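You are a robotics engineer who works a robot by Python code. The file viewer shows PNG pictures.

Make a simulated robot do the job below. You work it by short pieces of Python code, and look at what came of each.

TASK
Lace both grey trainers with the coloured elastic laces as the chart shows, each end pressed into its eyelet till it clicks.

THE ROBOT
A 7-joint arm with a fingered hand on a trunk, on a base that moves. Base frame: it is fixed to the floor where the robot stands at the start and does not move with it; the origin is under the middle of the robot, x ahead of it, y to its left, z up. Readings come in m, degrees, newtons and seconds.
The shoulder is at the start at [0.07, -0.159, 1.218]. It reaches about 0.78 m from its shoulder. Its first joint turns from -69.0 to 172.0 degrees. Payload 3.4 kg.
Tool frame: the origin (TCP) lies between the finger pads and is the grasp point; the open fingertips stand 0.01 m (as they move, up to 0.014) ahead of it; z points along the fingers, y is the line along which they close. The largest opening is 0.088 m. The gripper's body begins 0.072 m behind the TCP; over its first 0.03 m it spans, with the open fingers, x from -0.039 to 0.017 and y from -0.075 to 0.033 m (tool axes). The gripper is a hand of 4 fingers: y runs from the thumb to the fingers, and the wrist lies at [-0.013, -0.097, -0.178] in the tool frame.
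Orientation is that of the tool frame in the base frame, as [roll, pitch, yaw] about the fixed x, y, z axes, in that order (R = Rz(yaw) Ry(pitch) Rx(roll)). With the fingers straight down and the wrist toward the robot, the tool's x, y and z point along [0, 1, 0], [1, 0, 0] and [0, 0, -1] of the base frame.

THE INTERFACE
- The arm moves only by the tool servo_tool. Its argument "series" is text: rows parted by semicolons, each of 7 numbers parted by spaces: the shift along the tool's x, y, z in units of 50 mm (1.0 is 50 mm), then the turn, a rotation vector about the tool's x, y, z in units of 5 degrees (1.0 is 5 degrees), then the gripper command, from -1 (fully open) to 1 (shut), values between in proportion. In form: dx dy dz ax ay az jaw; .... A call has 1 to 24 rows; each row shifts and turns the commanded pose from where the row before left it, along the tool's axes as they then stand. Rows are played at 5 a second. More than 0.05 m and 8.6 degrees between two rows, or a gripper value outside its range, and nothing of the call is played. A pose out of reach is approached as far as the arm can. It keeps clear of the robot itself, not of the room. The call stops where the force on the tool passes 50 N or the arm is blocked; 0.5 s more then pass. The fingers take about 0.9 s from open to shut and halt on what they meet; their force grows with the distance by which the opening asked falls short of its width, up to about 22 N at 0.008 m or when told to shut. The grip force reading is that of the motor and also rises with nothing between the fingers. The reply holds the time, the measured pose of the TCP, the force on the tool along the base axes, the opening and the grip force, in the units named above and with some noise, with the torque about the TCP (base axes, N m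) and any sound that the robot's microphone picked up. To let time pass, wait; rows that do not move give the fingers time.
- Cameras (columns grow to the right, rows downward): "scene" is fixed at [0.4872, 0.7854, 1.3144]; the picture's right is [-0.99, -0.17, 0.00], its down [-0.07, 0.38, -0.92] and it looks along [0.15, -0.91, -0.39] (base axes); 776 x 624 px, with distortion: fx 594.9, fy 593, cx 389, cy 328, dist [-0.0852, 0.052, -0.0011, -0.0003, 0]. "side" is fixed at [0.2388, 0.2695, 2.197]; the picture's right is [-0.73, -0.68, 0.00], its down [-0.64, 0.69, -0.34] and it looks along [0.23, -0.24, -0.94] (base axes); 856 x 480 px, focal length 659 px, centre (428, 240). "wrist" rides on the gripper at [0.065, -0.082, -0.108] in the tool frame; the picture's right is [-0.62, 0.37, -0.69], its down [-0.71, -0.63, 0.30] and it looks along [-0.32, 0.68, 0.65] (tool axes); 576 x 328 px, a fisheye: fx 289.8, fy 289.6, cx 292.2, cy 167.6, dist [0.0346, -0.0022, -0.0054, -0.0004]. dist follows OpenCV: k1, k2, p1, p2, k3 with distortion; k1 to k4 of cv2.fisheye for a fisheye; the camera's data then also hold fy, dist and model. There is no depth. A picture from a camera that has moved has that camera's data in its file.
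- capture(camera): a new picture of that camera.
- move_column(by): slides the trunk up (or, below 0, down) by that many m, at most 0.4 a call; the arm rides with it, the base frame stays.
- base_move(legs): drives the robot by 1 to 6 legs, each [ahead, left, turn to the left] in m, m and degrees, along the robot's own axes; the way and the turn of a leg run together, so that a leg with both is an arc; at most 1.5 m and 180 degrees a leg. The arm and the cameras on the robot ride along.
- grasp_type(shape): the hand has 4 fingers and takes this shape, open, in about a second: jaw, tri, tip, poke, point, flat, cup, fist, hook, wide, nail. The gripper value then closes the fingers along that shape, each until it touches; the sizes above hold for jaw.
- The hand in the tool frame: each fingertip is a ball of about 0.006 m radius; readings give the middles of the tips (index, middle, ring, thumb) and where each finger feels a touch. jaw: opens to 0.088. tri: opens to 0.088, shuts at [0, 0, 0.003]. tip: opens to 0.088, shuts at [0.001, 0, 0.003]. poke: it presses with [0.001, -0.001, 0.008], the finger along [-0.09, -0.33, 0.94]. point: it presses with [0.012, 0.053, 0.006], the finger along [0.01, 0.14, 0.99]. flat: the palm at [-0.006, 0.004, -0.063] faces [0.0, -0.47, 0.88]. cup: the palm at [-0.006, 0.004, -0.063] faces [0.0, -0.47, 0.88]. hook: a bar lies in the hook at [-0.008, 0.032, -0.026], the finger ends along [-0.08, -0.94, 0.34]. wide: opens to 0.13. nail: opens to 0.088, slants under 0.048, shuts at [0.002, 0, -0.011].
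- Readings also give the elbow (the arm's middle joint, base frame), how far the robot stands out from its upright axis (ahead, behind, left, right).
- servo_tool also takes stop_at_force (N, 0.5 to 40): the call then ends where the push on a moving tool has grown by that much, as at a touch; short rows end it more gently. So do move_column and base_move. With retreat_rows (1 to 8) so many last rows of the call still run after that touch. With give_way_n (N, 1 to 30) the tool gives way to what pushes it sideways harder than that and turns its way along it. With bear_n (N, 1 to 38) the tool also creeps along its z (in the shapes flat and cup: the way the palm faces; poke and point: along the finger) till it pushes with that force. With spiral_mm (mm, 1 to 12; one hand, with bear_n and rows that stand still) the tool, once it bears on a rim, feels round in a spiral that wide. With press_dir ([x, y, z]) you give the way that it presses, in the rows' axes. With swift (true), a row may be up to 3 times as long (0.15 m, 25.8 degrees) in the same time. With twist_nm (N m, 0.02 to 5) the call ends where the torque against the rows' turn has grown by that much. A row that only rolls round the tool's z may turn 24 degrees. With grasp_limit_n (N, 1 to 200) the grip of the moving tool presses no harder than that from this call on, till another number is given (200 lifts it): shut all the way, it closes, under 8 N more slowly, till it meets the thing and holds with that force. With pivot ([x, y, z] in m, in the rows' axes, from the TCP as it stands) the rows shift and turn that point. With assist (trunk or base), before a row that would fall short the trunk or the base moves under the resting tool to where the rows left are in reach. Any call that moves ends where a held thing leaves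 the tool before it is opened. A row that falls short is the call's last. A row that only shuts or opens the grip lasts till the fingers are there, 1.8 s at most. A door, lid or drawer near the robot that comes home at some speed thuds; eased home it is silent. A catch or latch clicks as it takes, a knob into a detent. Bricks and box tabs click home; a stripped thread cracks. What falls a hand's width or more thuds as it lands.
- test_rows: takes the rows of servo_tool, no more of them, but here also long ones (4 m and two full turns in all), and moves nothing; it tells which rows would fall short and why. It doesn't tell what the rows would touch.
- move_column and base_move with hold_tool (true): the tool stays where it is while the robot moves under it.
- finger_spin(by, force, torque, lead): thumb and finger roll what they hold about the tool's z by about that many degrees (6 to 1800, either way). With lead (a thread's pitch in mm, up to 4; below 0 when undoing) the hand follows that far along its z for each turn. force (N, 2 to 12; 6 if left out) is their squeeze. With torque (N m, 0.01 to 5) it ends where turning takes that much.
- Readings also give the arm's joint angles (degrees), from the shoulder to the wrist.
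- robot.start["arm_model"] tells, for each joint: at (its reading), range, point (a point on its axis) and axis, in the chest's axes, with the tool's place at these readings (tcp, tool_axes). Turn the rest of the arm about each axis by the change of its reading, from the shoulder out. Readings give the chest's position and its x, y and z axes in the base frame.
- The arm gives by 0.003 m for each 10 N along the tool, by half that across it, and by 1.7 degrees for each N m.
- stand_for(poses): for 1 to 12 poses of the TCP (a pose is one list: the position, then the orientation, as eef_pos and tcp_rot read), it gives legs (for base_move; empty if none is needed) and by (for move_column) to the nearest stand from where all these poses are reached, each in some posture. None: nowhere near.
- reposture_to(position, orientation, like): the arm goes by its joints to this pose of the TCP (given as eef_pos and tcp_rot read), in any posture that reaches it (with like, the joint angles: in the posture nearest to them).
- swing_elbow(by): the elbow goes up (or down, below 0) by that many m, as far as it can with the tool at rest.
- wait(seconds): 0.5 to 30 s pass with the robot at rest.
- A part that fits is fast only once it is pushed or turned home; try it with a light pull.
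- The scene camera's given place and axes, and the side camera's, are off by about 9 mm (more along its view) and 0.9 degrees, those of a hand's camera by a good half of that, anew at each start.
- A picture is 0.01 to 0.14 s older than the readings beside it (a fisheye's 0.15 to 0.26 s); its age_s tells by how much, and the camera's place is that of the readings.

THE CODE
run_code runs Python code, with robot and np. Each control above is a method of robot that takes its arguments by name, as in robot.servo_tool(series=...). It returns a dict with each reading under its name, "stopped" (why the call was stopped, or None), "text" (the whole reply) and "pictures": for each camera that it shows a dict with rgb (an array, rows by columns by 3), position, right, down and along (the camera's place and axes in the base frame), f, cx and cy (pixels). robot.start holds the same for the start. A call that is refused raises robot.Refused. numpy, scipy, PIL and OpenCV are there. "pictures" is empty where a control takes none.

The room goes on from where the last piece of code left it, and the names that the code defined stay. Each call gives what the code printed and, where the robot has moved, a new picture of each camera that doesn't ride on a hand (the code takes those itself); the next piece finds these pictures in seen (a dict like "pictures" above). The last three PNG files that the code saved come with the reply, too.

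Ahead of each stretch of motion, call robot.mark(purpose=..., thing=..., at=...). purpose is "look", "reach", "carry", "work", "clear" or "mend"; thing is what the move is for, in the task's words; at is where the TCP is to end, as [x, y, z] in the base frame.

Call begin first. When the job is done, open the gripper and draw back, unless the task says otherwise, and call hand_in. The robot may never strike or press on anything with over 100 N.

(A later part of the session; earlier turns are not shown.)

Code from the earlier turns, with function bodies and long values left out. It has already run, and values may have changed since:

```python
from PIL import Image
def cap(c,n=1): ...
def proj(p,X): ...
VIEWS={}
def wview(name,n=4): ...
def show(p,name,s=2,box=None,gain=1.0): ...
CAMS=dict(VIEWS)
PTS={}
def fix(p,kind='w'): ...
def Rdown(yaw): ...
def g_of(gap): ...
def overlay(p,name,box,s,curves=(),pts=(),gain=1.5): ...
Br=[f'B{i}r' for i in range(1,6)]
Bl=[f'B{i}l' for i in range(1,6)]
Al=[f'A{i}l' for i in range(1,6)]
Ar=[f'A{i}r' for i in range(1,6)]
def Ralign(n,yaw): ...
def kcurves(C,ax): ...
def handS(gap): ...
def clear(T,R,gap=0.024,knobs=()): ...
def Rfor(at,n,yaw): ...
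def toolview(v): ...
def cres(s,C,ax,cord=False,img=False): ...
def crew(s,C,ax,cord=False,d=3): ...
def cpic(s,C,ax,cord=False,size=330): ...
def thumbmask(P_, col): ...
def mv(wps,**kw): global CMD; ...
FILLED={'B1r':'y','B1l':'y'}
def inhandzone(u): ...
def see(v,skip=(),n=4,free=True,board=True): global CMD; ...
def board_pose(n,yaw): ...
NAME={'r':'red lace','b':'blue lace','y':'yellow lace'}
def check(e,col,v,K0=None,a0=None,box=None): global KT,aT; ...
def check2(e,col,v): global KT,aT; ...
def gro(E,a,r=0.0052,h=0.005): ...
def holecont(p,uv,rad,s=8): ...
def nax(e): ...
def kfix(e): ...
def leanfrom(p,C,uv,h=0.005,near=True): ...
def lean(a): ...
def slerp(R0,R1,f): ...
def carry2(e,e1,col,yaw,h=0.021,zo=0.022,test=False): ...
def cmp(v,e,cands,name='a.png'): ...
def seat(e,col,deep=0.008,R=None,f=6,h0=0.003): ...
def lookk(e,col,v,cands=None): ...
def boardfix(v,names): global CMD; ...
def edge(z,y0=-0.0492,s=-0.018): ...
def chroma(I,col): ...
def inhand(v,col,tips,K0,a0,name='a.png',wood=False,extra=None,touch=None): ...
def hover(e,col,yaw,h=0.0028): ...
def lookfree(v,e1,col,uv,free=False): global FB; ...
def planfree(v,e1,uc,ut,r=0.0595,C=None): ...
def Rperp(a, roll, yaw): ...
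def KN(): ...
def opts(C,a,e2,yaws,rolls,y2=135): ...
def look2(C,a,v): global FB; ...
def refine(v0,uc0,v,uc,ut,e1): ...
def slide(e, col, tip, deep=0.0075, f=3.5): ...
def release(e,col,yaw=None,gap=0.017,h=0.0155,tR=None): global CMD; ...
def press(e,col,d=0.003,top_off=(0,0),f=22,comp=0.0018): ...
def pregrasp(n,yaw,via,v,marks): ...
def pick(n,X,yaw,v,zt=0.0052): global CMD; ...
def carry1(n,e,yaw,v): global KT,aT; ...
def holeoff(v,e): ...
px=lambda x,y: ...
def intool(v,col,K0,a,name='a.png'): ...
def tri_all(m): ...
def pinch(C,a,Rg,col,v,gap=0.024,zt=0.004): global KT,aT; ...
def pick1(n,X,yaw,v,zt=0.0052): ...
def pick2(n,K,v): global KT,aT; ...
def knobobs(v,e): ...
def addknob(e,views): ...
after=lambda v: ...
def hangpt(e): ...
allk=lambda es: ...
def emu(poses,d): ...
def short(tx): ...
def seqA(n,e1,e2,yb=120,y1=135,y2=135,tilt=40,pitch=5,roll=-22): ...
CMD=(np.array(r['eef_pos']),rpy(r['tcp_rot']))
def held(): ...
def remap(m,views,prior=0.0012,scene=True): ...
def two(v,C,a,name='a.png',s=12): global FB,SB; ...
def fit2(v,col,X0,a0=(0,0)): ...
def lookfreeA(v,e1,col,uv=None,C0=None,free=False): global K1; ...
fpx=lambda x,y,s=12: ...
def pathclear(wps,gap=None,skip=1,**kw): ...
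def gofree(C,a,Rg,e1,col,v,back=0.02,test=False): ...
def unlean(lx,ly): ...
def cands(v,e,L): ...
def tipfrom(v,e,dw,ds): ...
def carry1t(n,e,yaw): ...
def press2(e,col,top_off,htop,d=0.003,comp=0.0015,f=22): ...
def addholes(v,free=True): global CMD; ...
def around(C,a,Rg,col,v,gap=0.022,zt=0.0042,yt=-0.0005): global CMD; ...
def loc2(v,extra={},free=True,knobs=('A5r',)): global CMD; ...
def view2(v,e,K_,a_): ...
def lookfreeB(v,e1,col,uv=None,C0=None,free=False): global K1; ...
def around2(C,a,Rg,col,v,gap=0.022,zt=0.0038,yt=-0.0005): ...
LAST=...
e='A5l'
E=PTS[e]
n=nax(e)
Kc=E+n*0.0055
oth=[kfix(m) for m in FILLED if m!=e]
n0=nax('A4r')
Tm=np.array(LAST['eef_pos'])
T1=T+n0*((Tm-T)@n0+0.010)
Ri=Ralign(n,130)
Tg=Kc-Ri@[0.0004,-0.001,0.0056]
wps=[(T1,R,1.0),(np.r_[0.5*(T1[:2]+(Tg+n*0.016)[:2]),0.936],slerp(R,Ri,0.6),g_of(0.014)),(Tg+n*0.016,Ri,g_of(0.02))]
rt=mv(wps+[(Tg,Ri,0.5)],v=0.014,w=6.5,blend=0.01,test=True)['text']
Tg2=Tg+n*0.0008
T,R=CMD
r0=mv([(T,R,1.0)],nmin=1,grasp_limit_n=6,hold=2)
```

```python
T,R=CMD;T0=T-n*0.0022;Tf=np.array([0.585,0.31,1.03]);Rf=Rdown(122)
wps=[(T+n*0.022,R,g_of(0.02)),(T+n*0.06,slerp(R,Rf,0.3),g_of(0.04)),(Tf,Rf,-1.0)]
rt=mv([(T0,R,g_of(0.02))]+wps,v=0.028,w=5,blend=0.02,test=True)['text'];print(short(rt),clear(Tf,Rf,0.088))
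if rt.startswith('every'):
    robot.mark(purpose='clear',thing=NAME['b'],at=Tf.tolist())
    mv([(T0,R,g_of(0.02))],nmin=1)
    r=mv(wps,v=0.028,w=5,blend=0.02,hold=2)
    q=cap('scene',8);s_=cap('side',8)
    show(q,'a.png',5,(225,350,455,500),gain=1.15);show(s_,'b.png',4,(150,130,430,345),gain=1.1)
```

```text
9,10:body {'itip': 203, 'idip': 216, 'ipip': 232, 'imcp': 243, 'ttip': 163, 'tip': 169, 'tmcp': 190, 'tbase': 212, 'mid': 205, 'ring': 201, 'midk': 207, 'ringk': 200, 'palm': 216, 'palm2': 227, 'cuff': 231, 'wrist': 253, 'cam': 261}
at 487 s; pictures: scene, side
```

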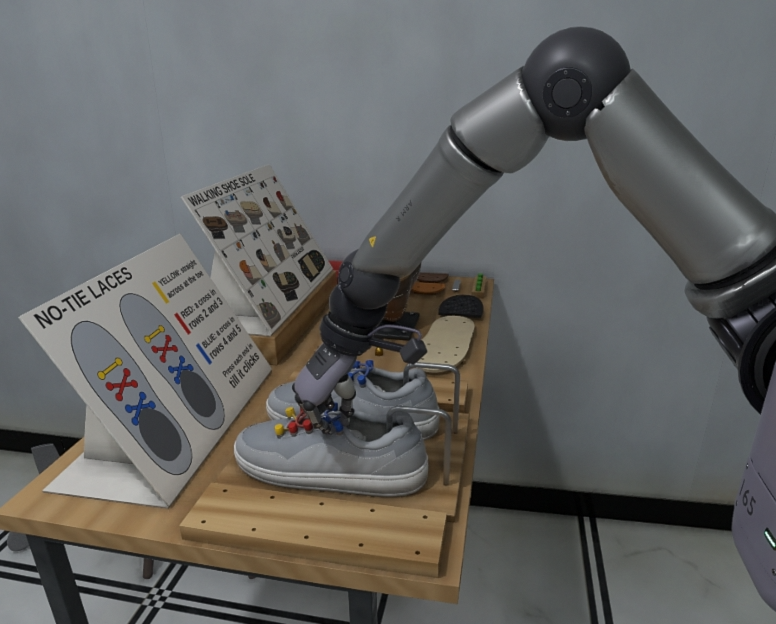

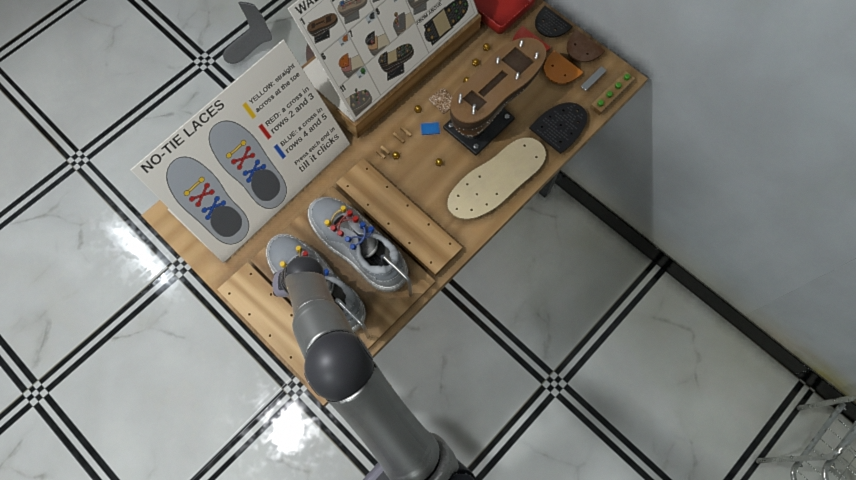

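```python
for Tf,yw in [((0.63,0.27,1.01),120),((0.60,0.22,1.03),120),((0.56,0.20,1.04),115),((0.56,0.12,1.05),115),((0.52,0.1,1.05),110),((0.66,0.30,1.0),115)]:
    Tf=np.array(Tf);Rf=Rdown(yw)
    wps=[(T+n*0.022,R,g_of(0.02)),(T+n*0.06,slerp(R,Rf,0.3),g_of(0.04)),(Tf,Rf,-1.0)]
    rt=mv([(T0,R,g_of(0.02))]+wps,v=0.028,w=5,blend=0.02,test=True)['text'];print(Tf,yw,short(rt),min(clear(Tf,Rf,0.088).values()))
```

```text
[0.63 0.27 1.01] 120 ok 120
[0.6  0.22 1.03] 120 ok 105
[0.56 0.2  1.04] 115 8,9:body 108
[0.56 0.12 1.05] 115 ok 114
[0.52 0.1  1.05] 110 ok 116
[0.66 0.3  1.  ] 115 ok 144
at 487 s; pictures: scene, side
```

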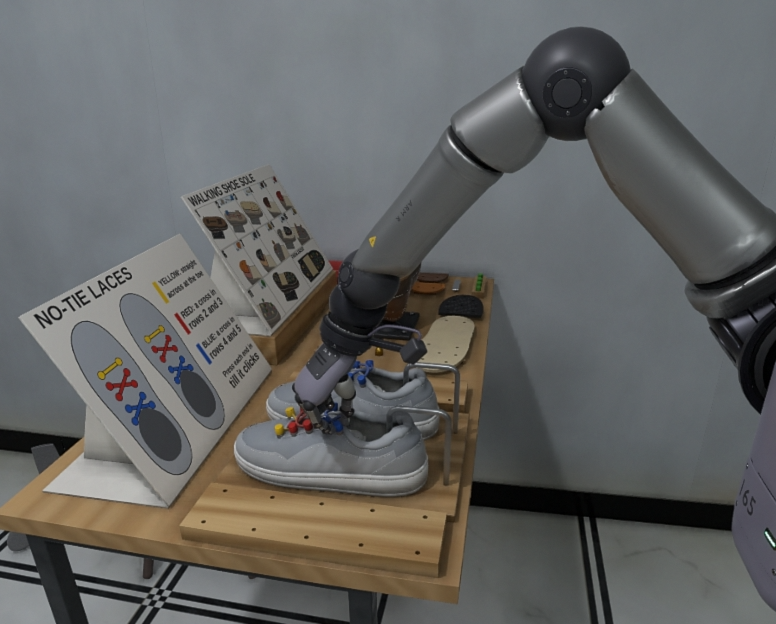

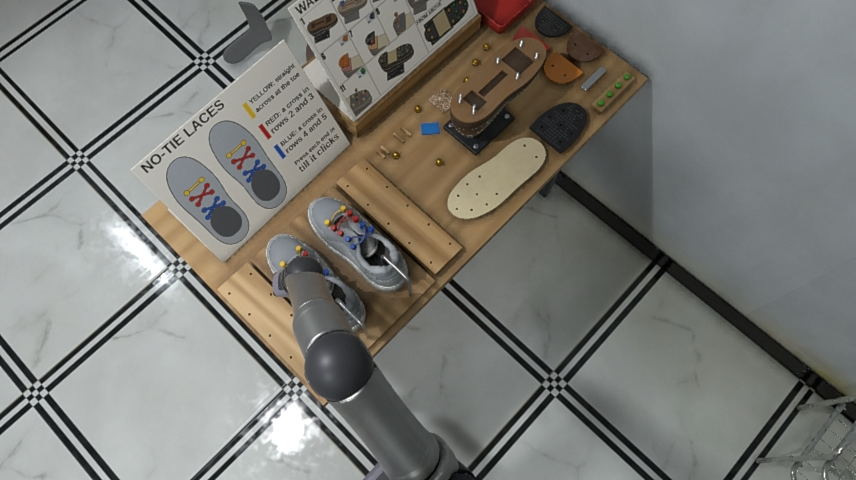

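```python
Tf=np.array([0.53,0.10,1.05]);Rf=Rdown(110)
wps=[(T+n*0.022,R,g_of(0.02)),(T+n*0.04+[0,0,0.025],slerp(R,Rf,0.3),g_of(0.04)),(Tf,Rf,-1.0)]
rt=mv([(T0,R,g_of(0.02))]+wps,v=0.028,w=5,blend=0.02,test=True)['text'];pc=pathclear(wps,skip=6,blend=0.02,gap=0.04);print(short(rt),pc)
if rt.startswith('every') and not pc:
    robot.mark(purpose='clear',thing=NAME['b'],at=Tf.tolist())
    mv([(T0,R,g_of(0.02))],nmin=1)
    r=mv(wps,v=0.028,w=5,blend=0.02,hold=2)
    q=cap('scene',8);s_=cap('side',8);wview('end',4)
    show(q,'a.png',5,(225,350,455,500),gain=1.15);show(s_,'b.png',4,(150,130,430,345),gain=1.1);show(VIEWS['end'],'c.png',2,(0,0,576,328),gain=1.2)
```

```text
ok {}
{'stopped': None, 'clock': 488.0, 'eef_pos': [0.6632, 0.1711, 0.9099], 'tcp_rot': [-161.7, 12.1, 131.9], 'wrist_force': [-0.1, -0.3, -0.1], 'finger_gap': 0.0131, 'finger_force': 0.0, 'joint angles': [140.2, 3.2, -14.8, 101.3, -139.4, 23.6, 88.6]}
   >> joints allow a turn about the tool's z of: [50.0, -160.0]
{'stopped': None, 'clock': 491.1, 'eef_pos': [0.5303, 0.1005, 1.0476], 'tcp_rot': [-179.9, -0.1, 110.1], 'wrist_force': [0.2, -0.6, -0.7], 'finger_gap': 0.0862, 'finger_force': 0.1, 'joint angles': [167.3, -2.2, -48.2, 122.5, -118.7, 52.3, 73.7]}
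   >> mean force: [-0.03, -0.3, -0.02] | joints allow a turn about the tool's z of: [10.0, -160.0]
at 491 s; pictures: scene, side, a.png, b.png, c.png
```

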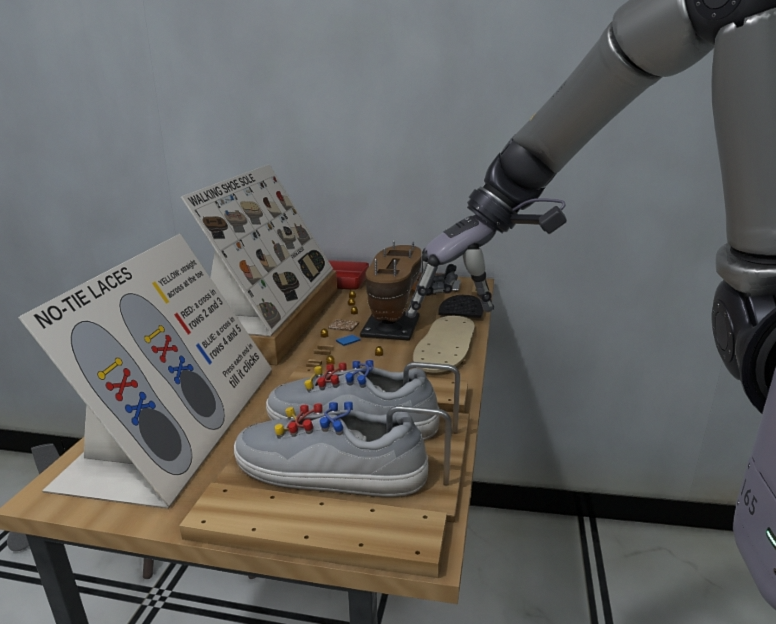

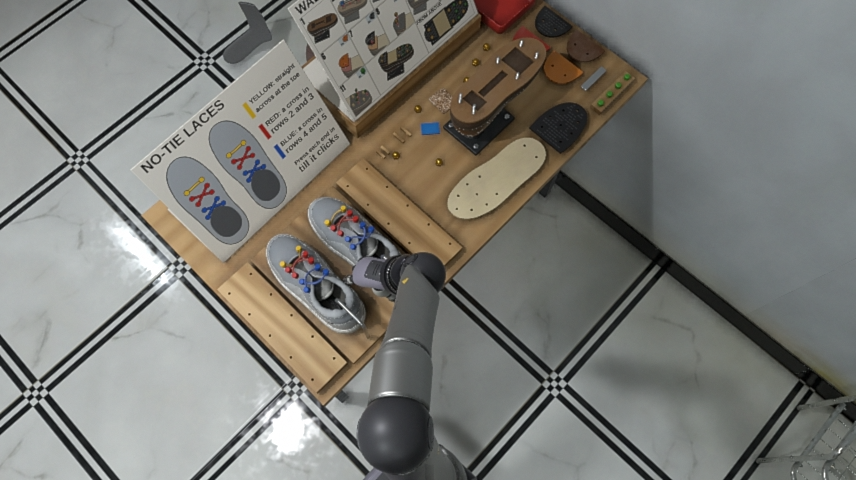

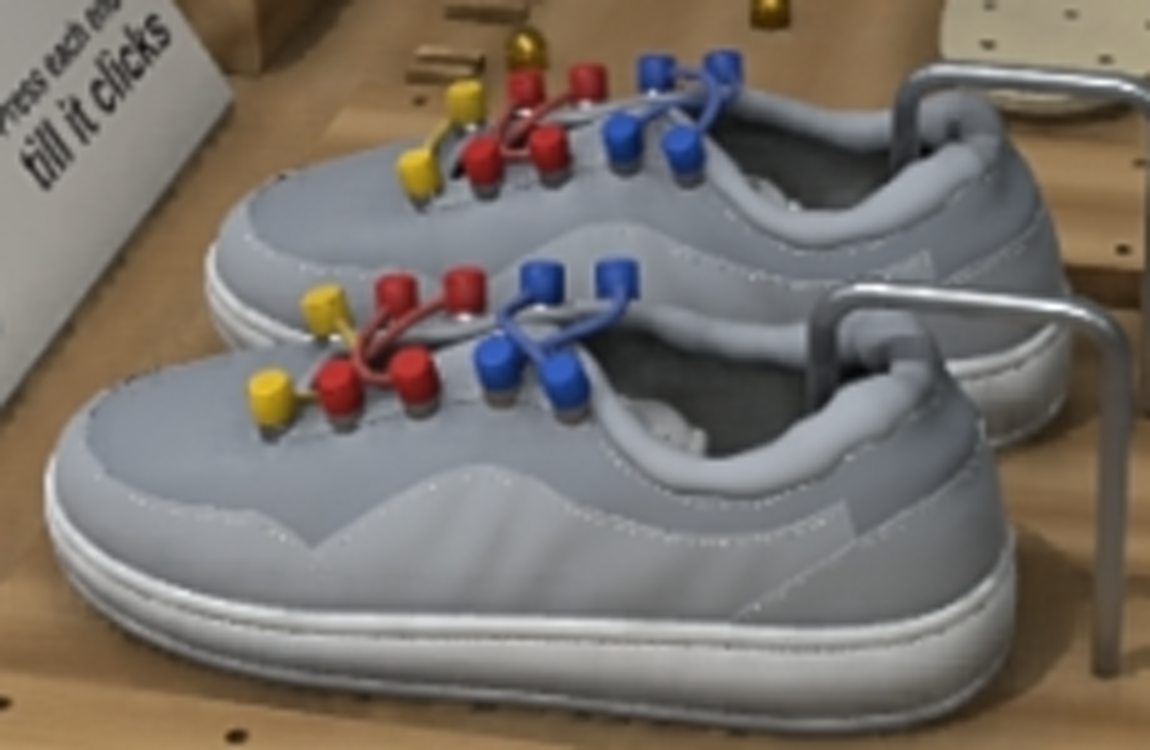

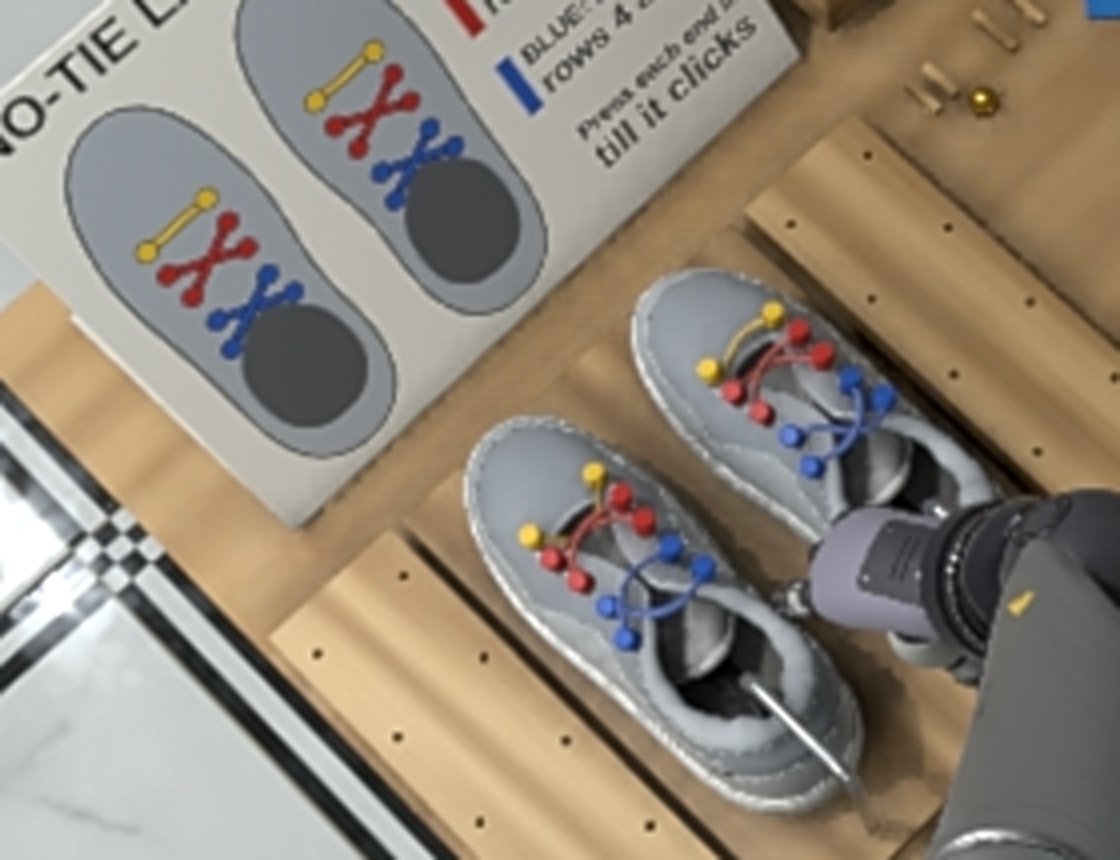

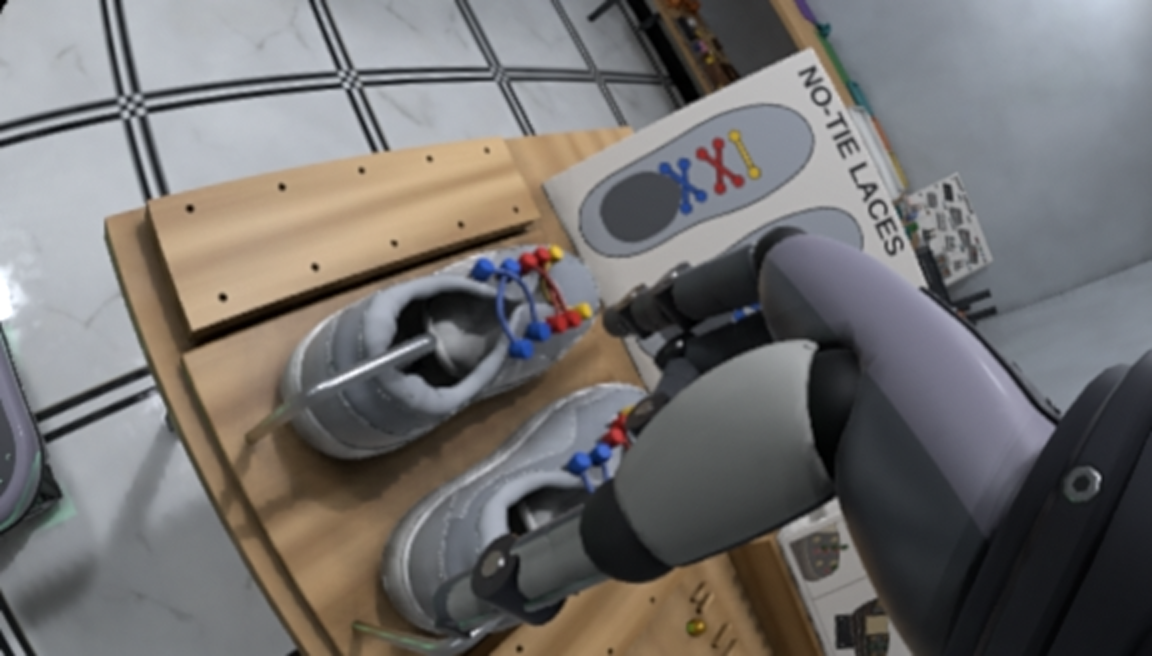

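```python
qq=fix(q,'sc');u=proj(qq,kfix('A3l'))[0];b=(int(u[0])-40,int(u[1])-72,int(u[0])+75,int(u[1])+16)
cs=sum([kcurves(PTS[m]+nax(m)*0.0055,nax(m))[:3] for m in Al+Ar+Bl+Br],[])
Image.fromarray(np.hstack([overlay(qq,None,b,7,gain=1.2),overlay(qq,None,b,7,cs,gain=1.2)])).save('a.png')
s0=robot.start['pictures']['side']['rgb'];s1=s_['rgb']
Image.fromarray(np.vstack([np.array(Image.fromarray(np.clip(x,0,255).astype(np.uint8)).crop((120,0,670,410)).resize((880,656),Image.BICUBIC)) for x in (s0,s1)])).save('b.png')
print(len(FILLED),FILLED)
```

```text
20 {'B1r': 'y', 'B1l': 'y', 'B3r': 'r', 'B2l': 'r', 'B2r': 'r', 'B3l': 'r', 'B5r': 'b', 'B4l': 'b', 'B4r': 'b', 'B5l': 'b', 'A1l': 'y', 'A1r': 'y', 'A2l': 'r', 'A3r': 'r', 'A3l': 'r', 'A2r': 'r', 'A4l': 'b', 'A5r': 'b', 'A5l': 'b', 'A4r': 'b'}
at 491 s; pictures: a.png, b.png
```

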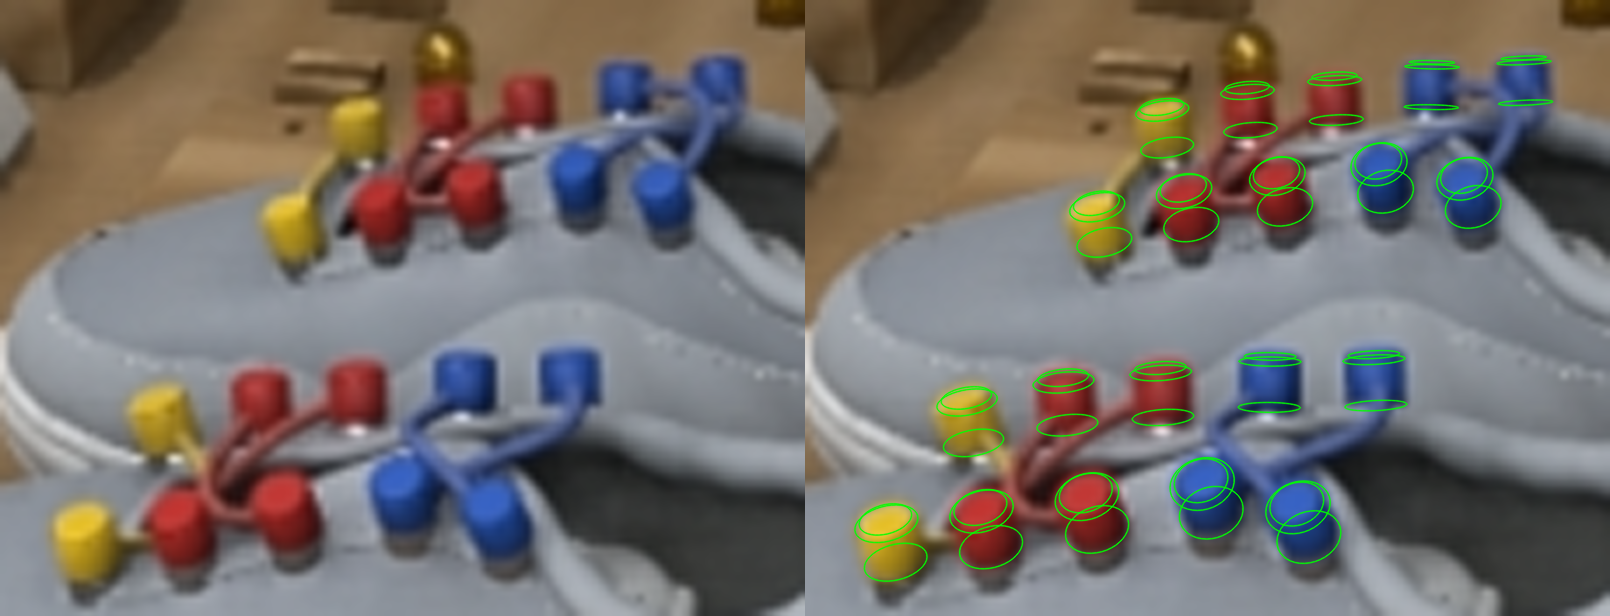

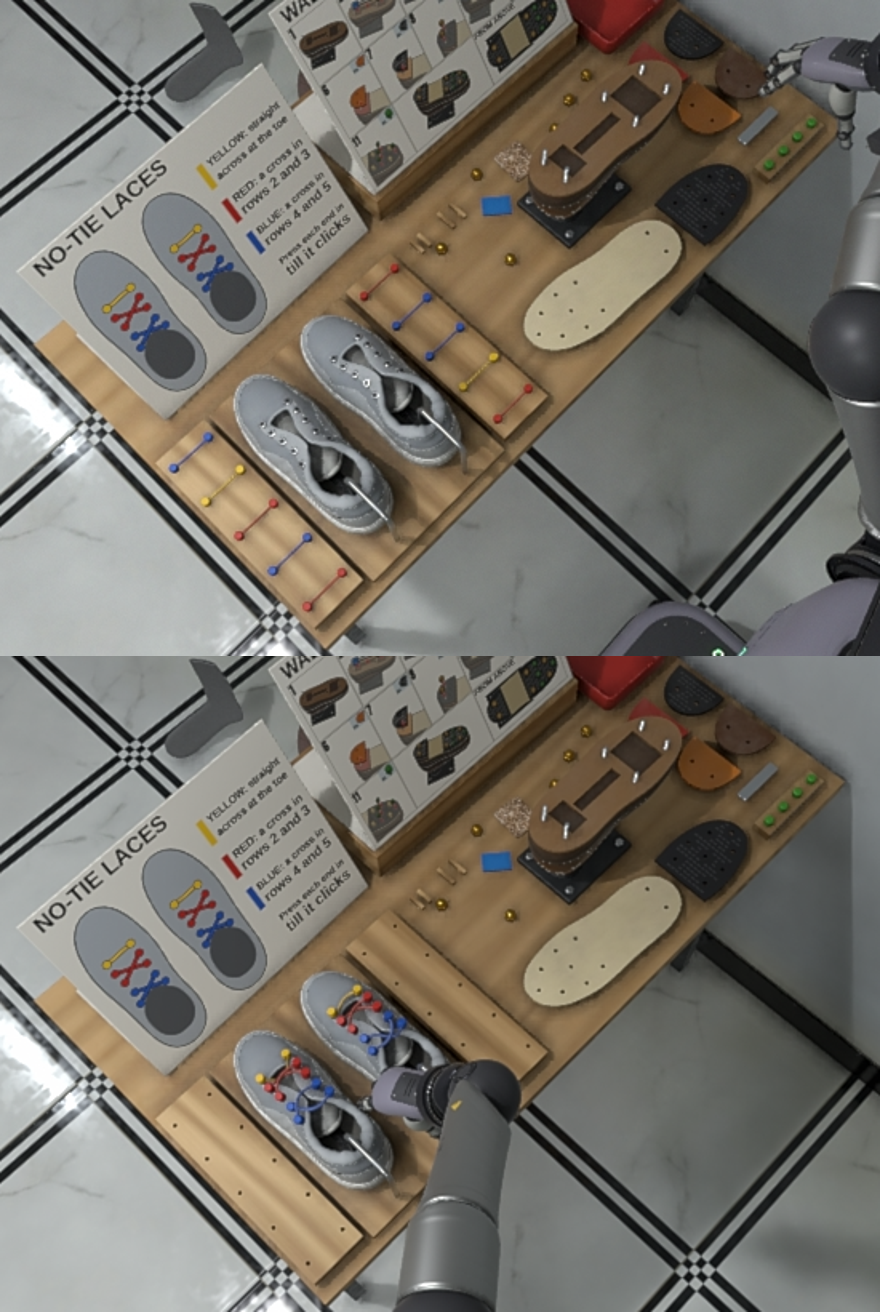

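Request:
hand_in()

```text
Handed in.
```

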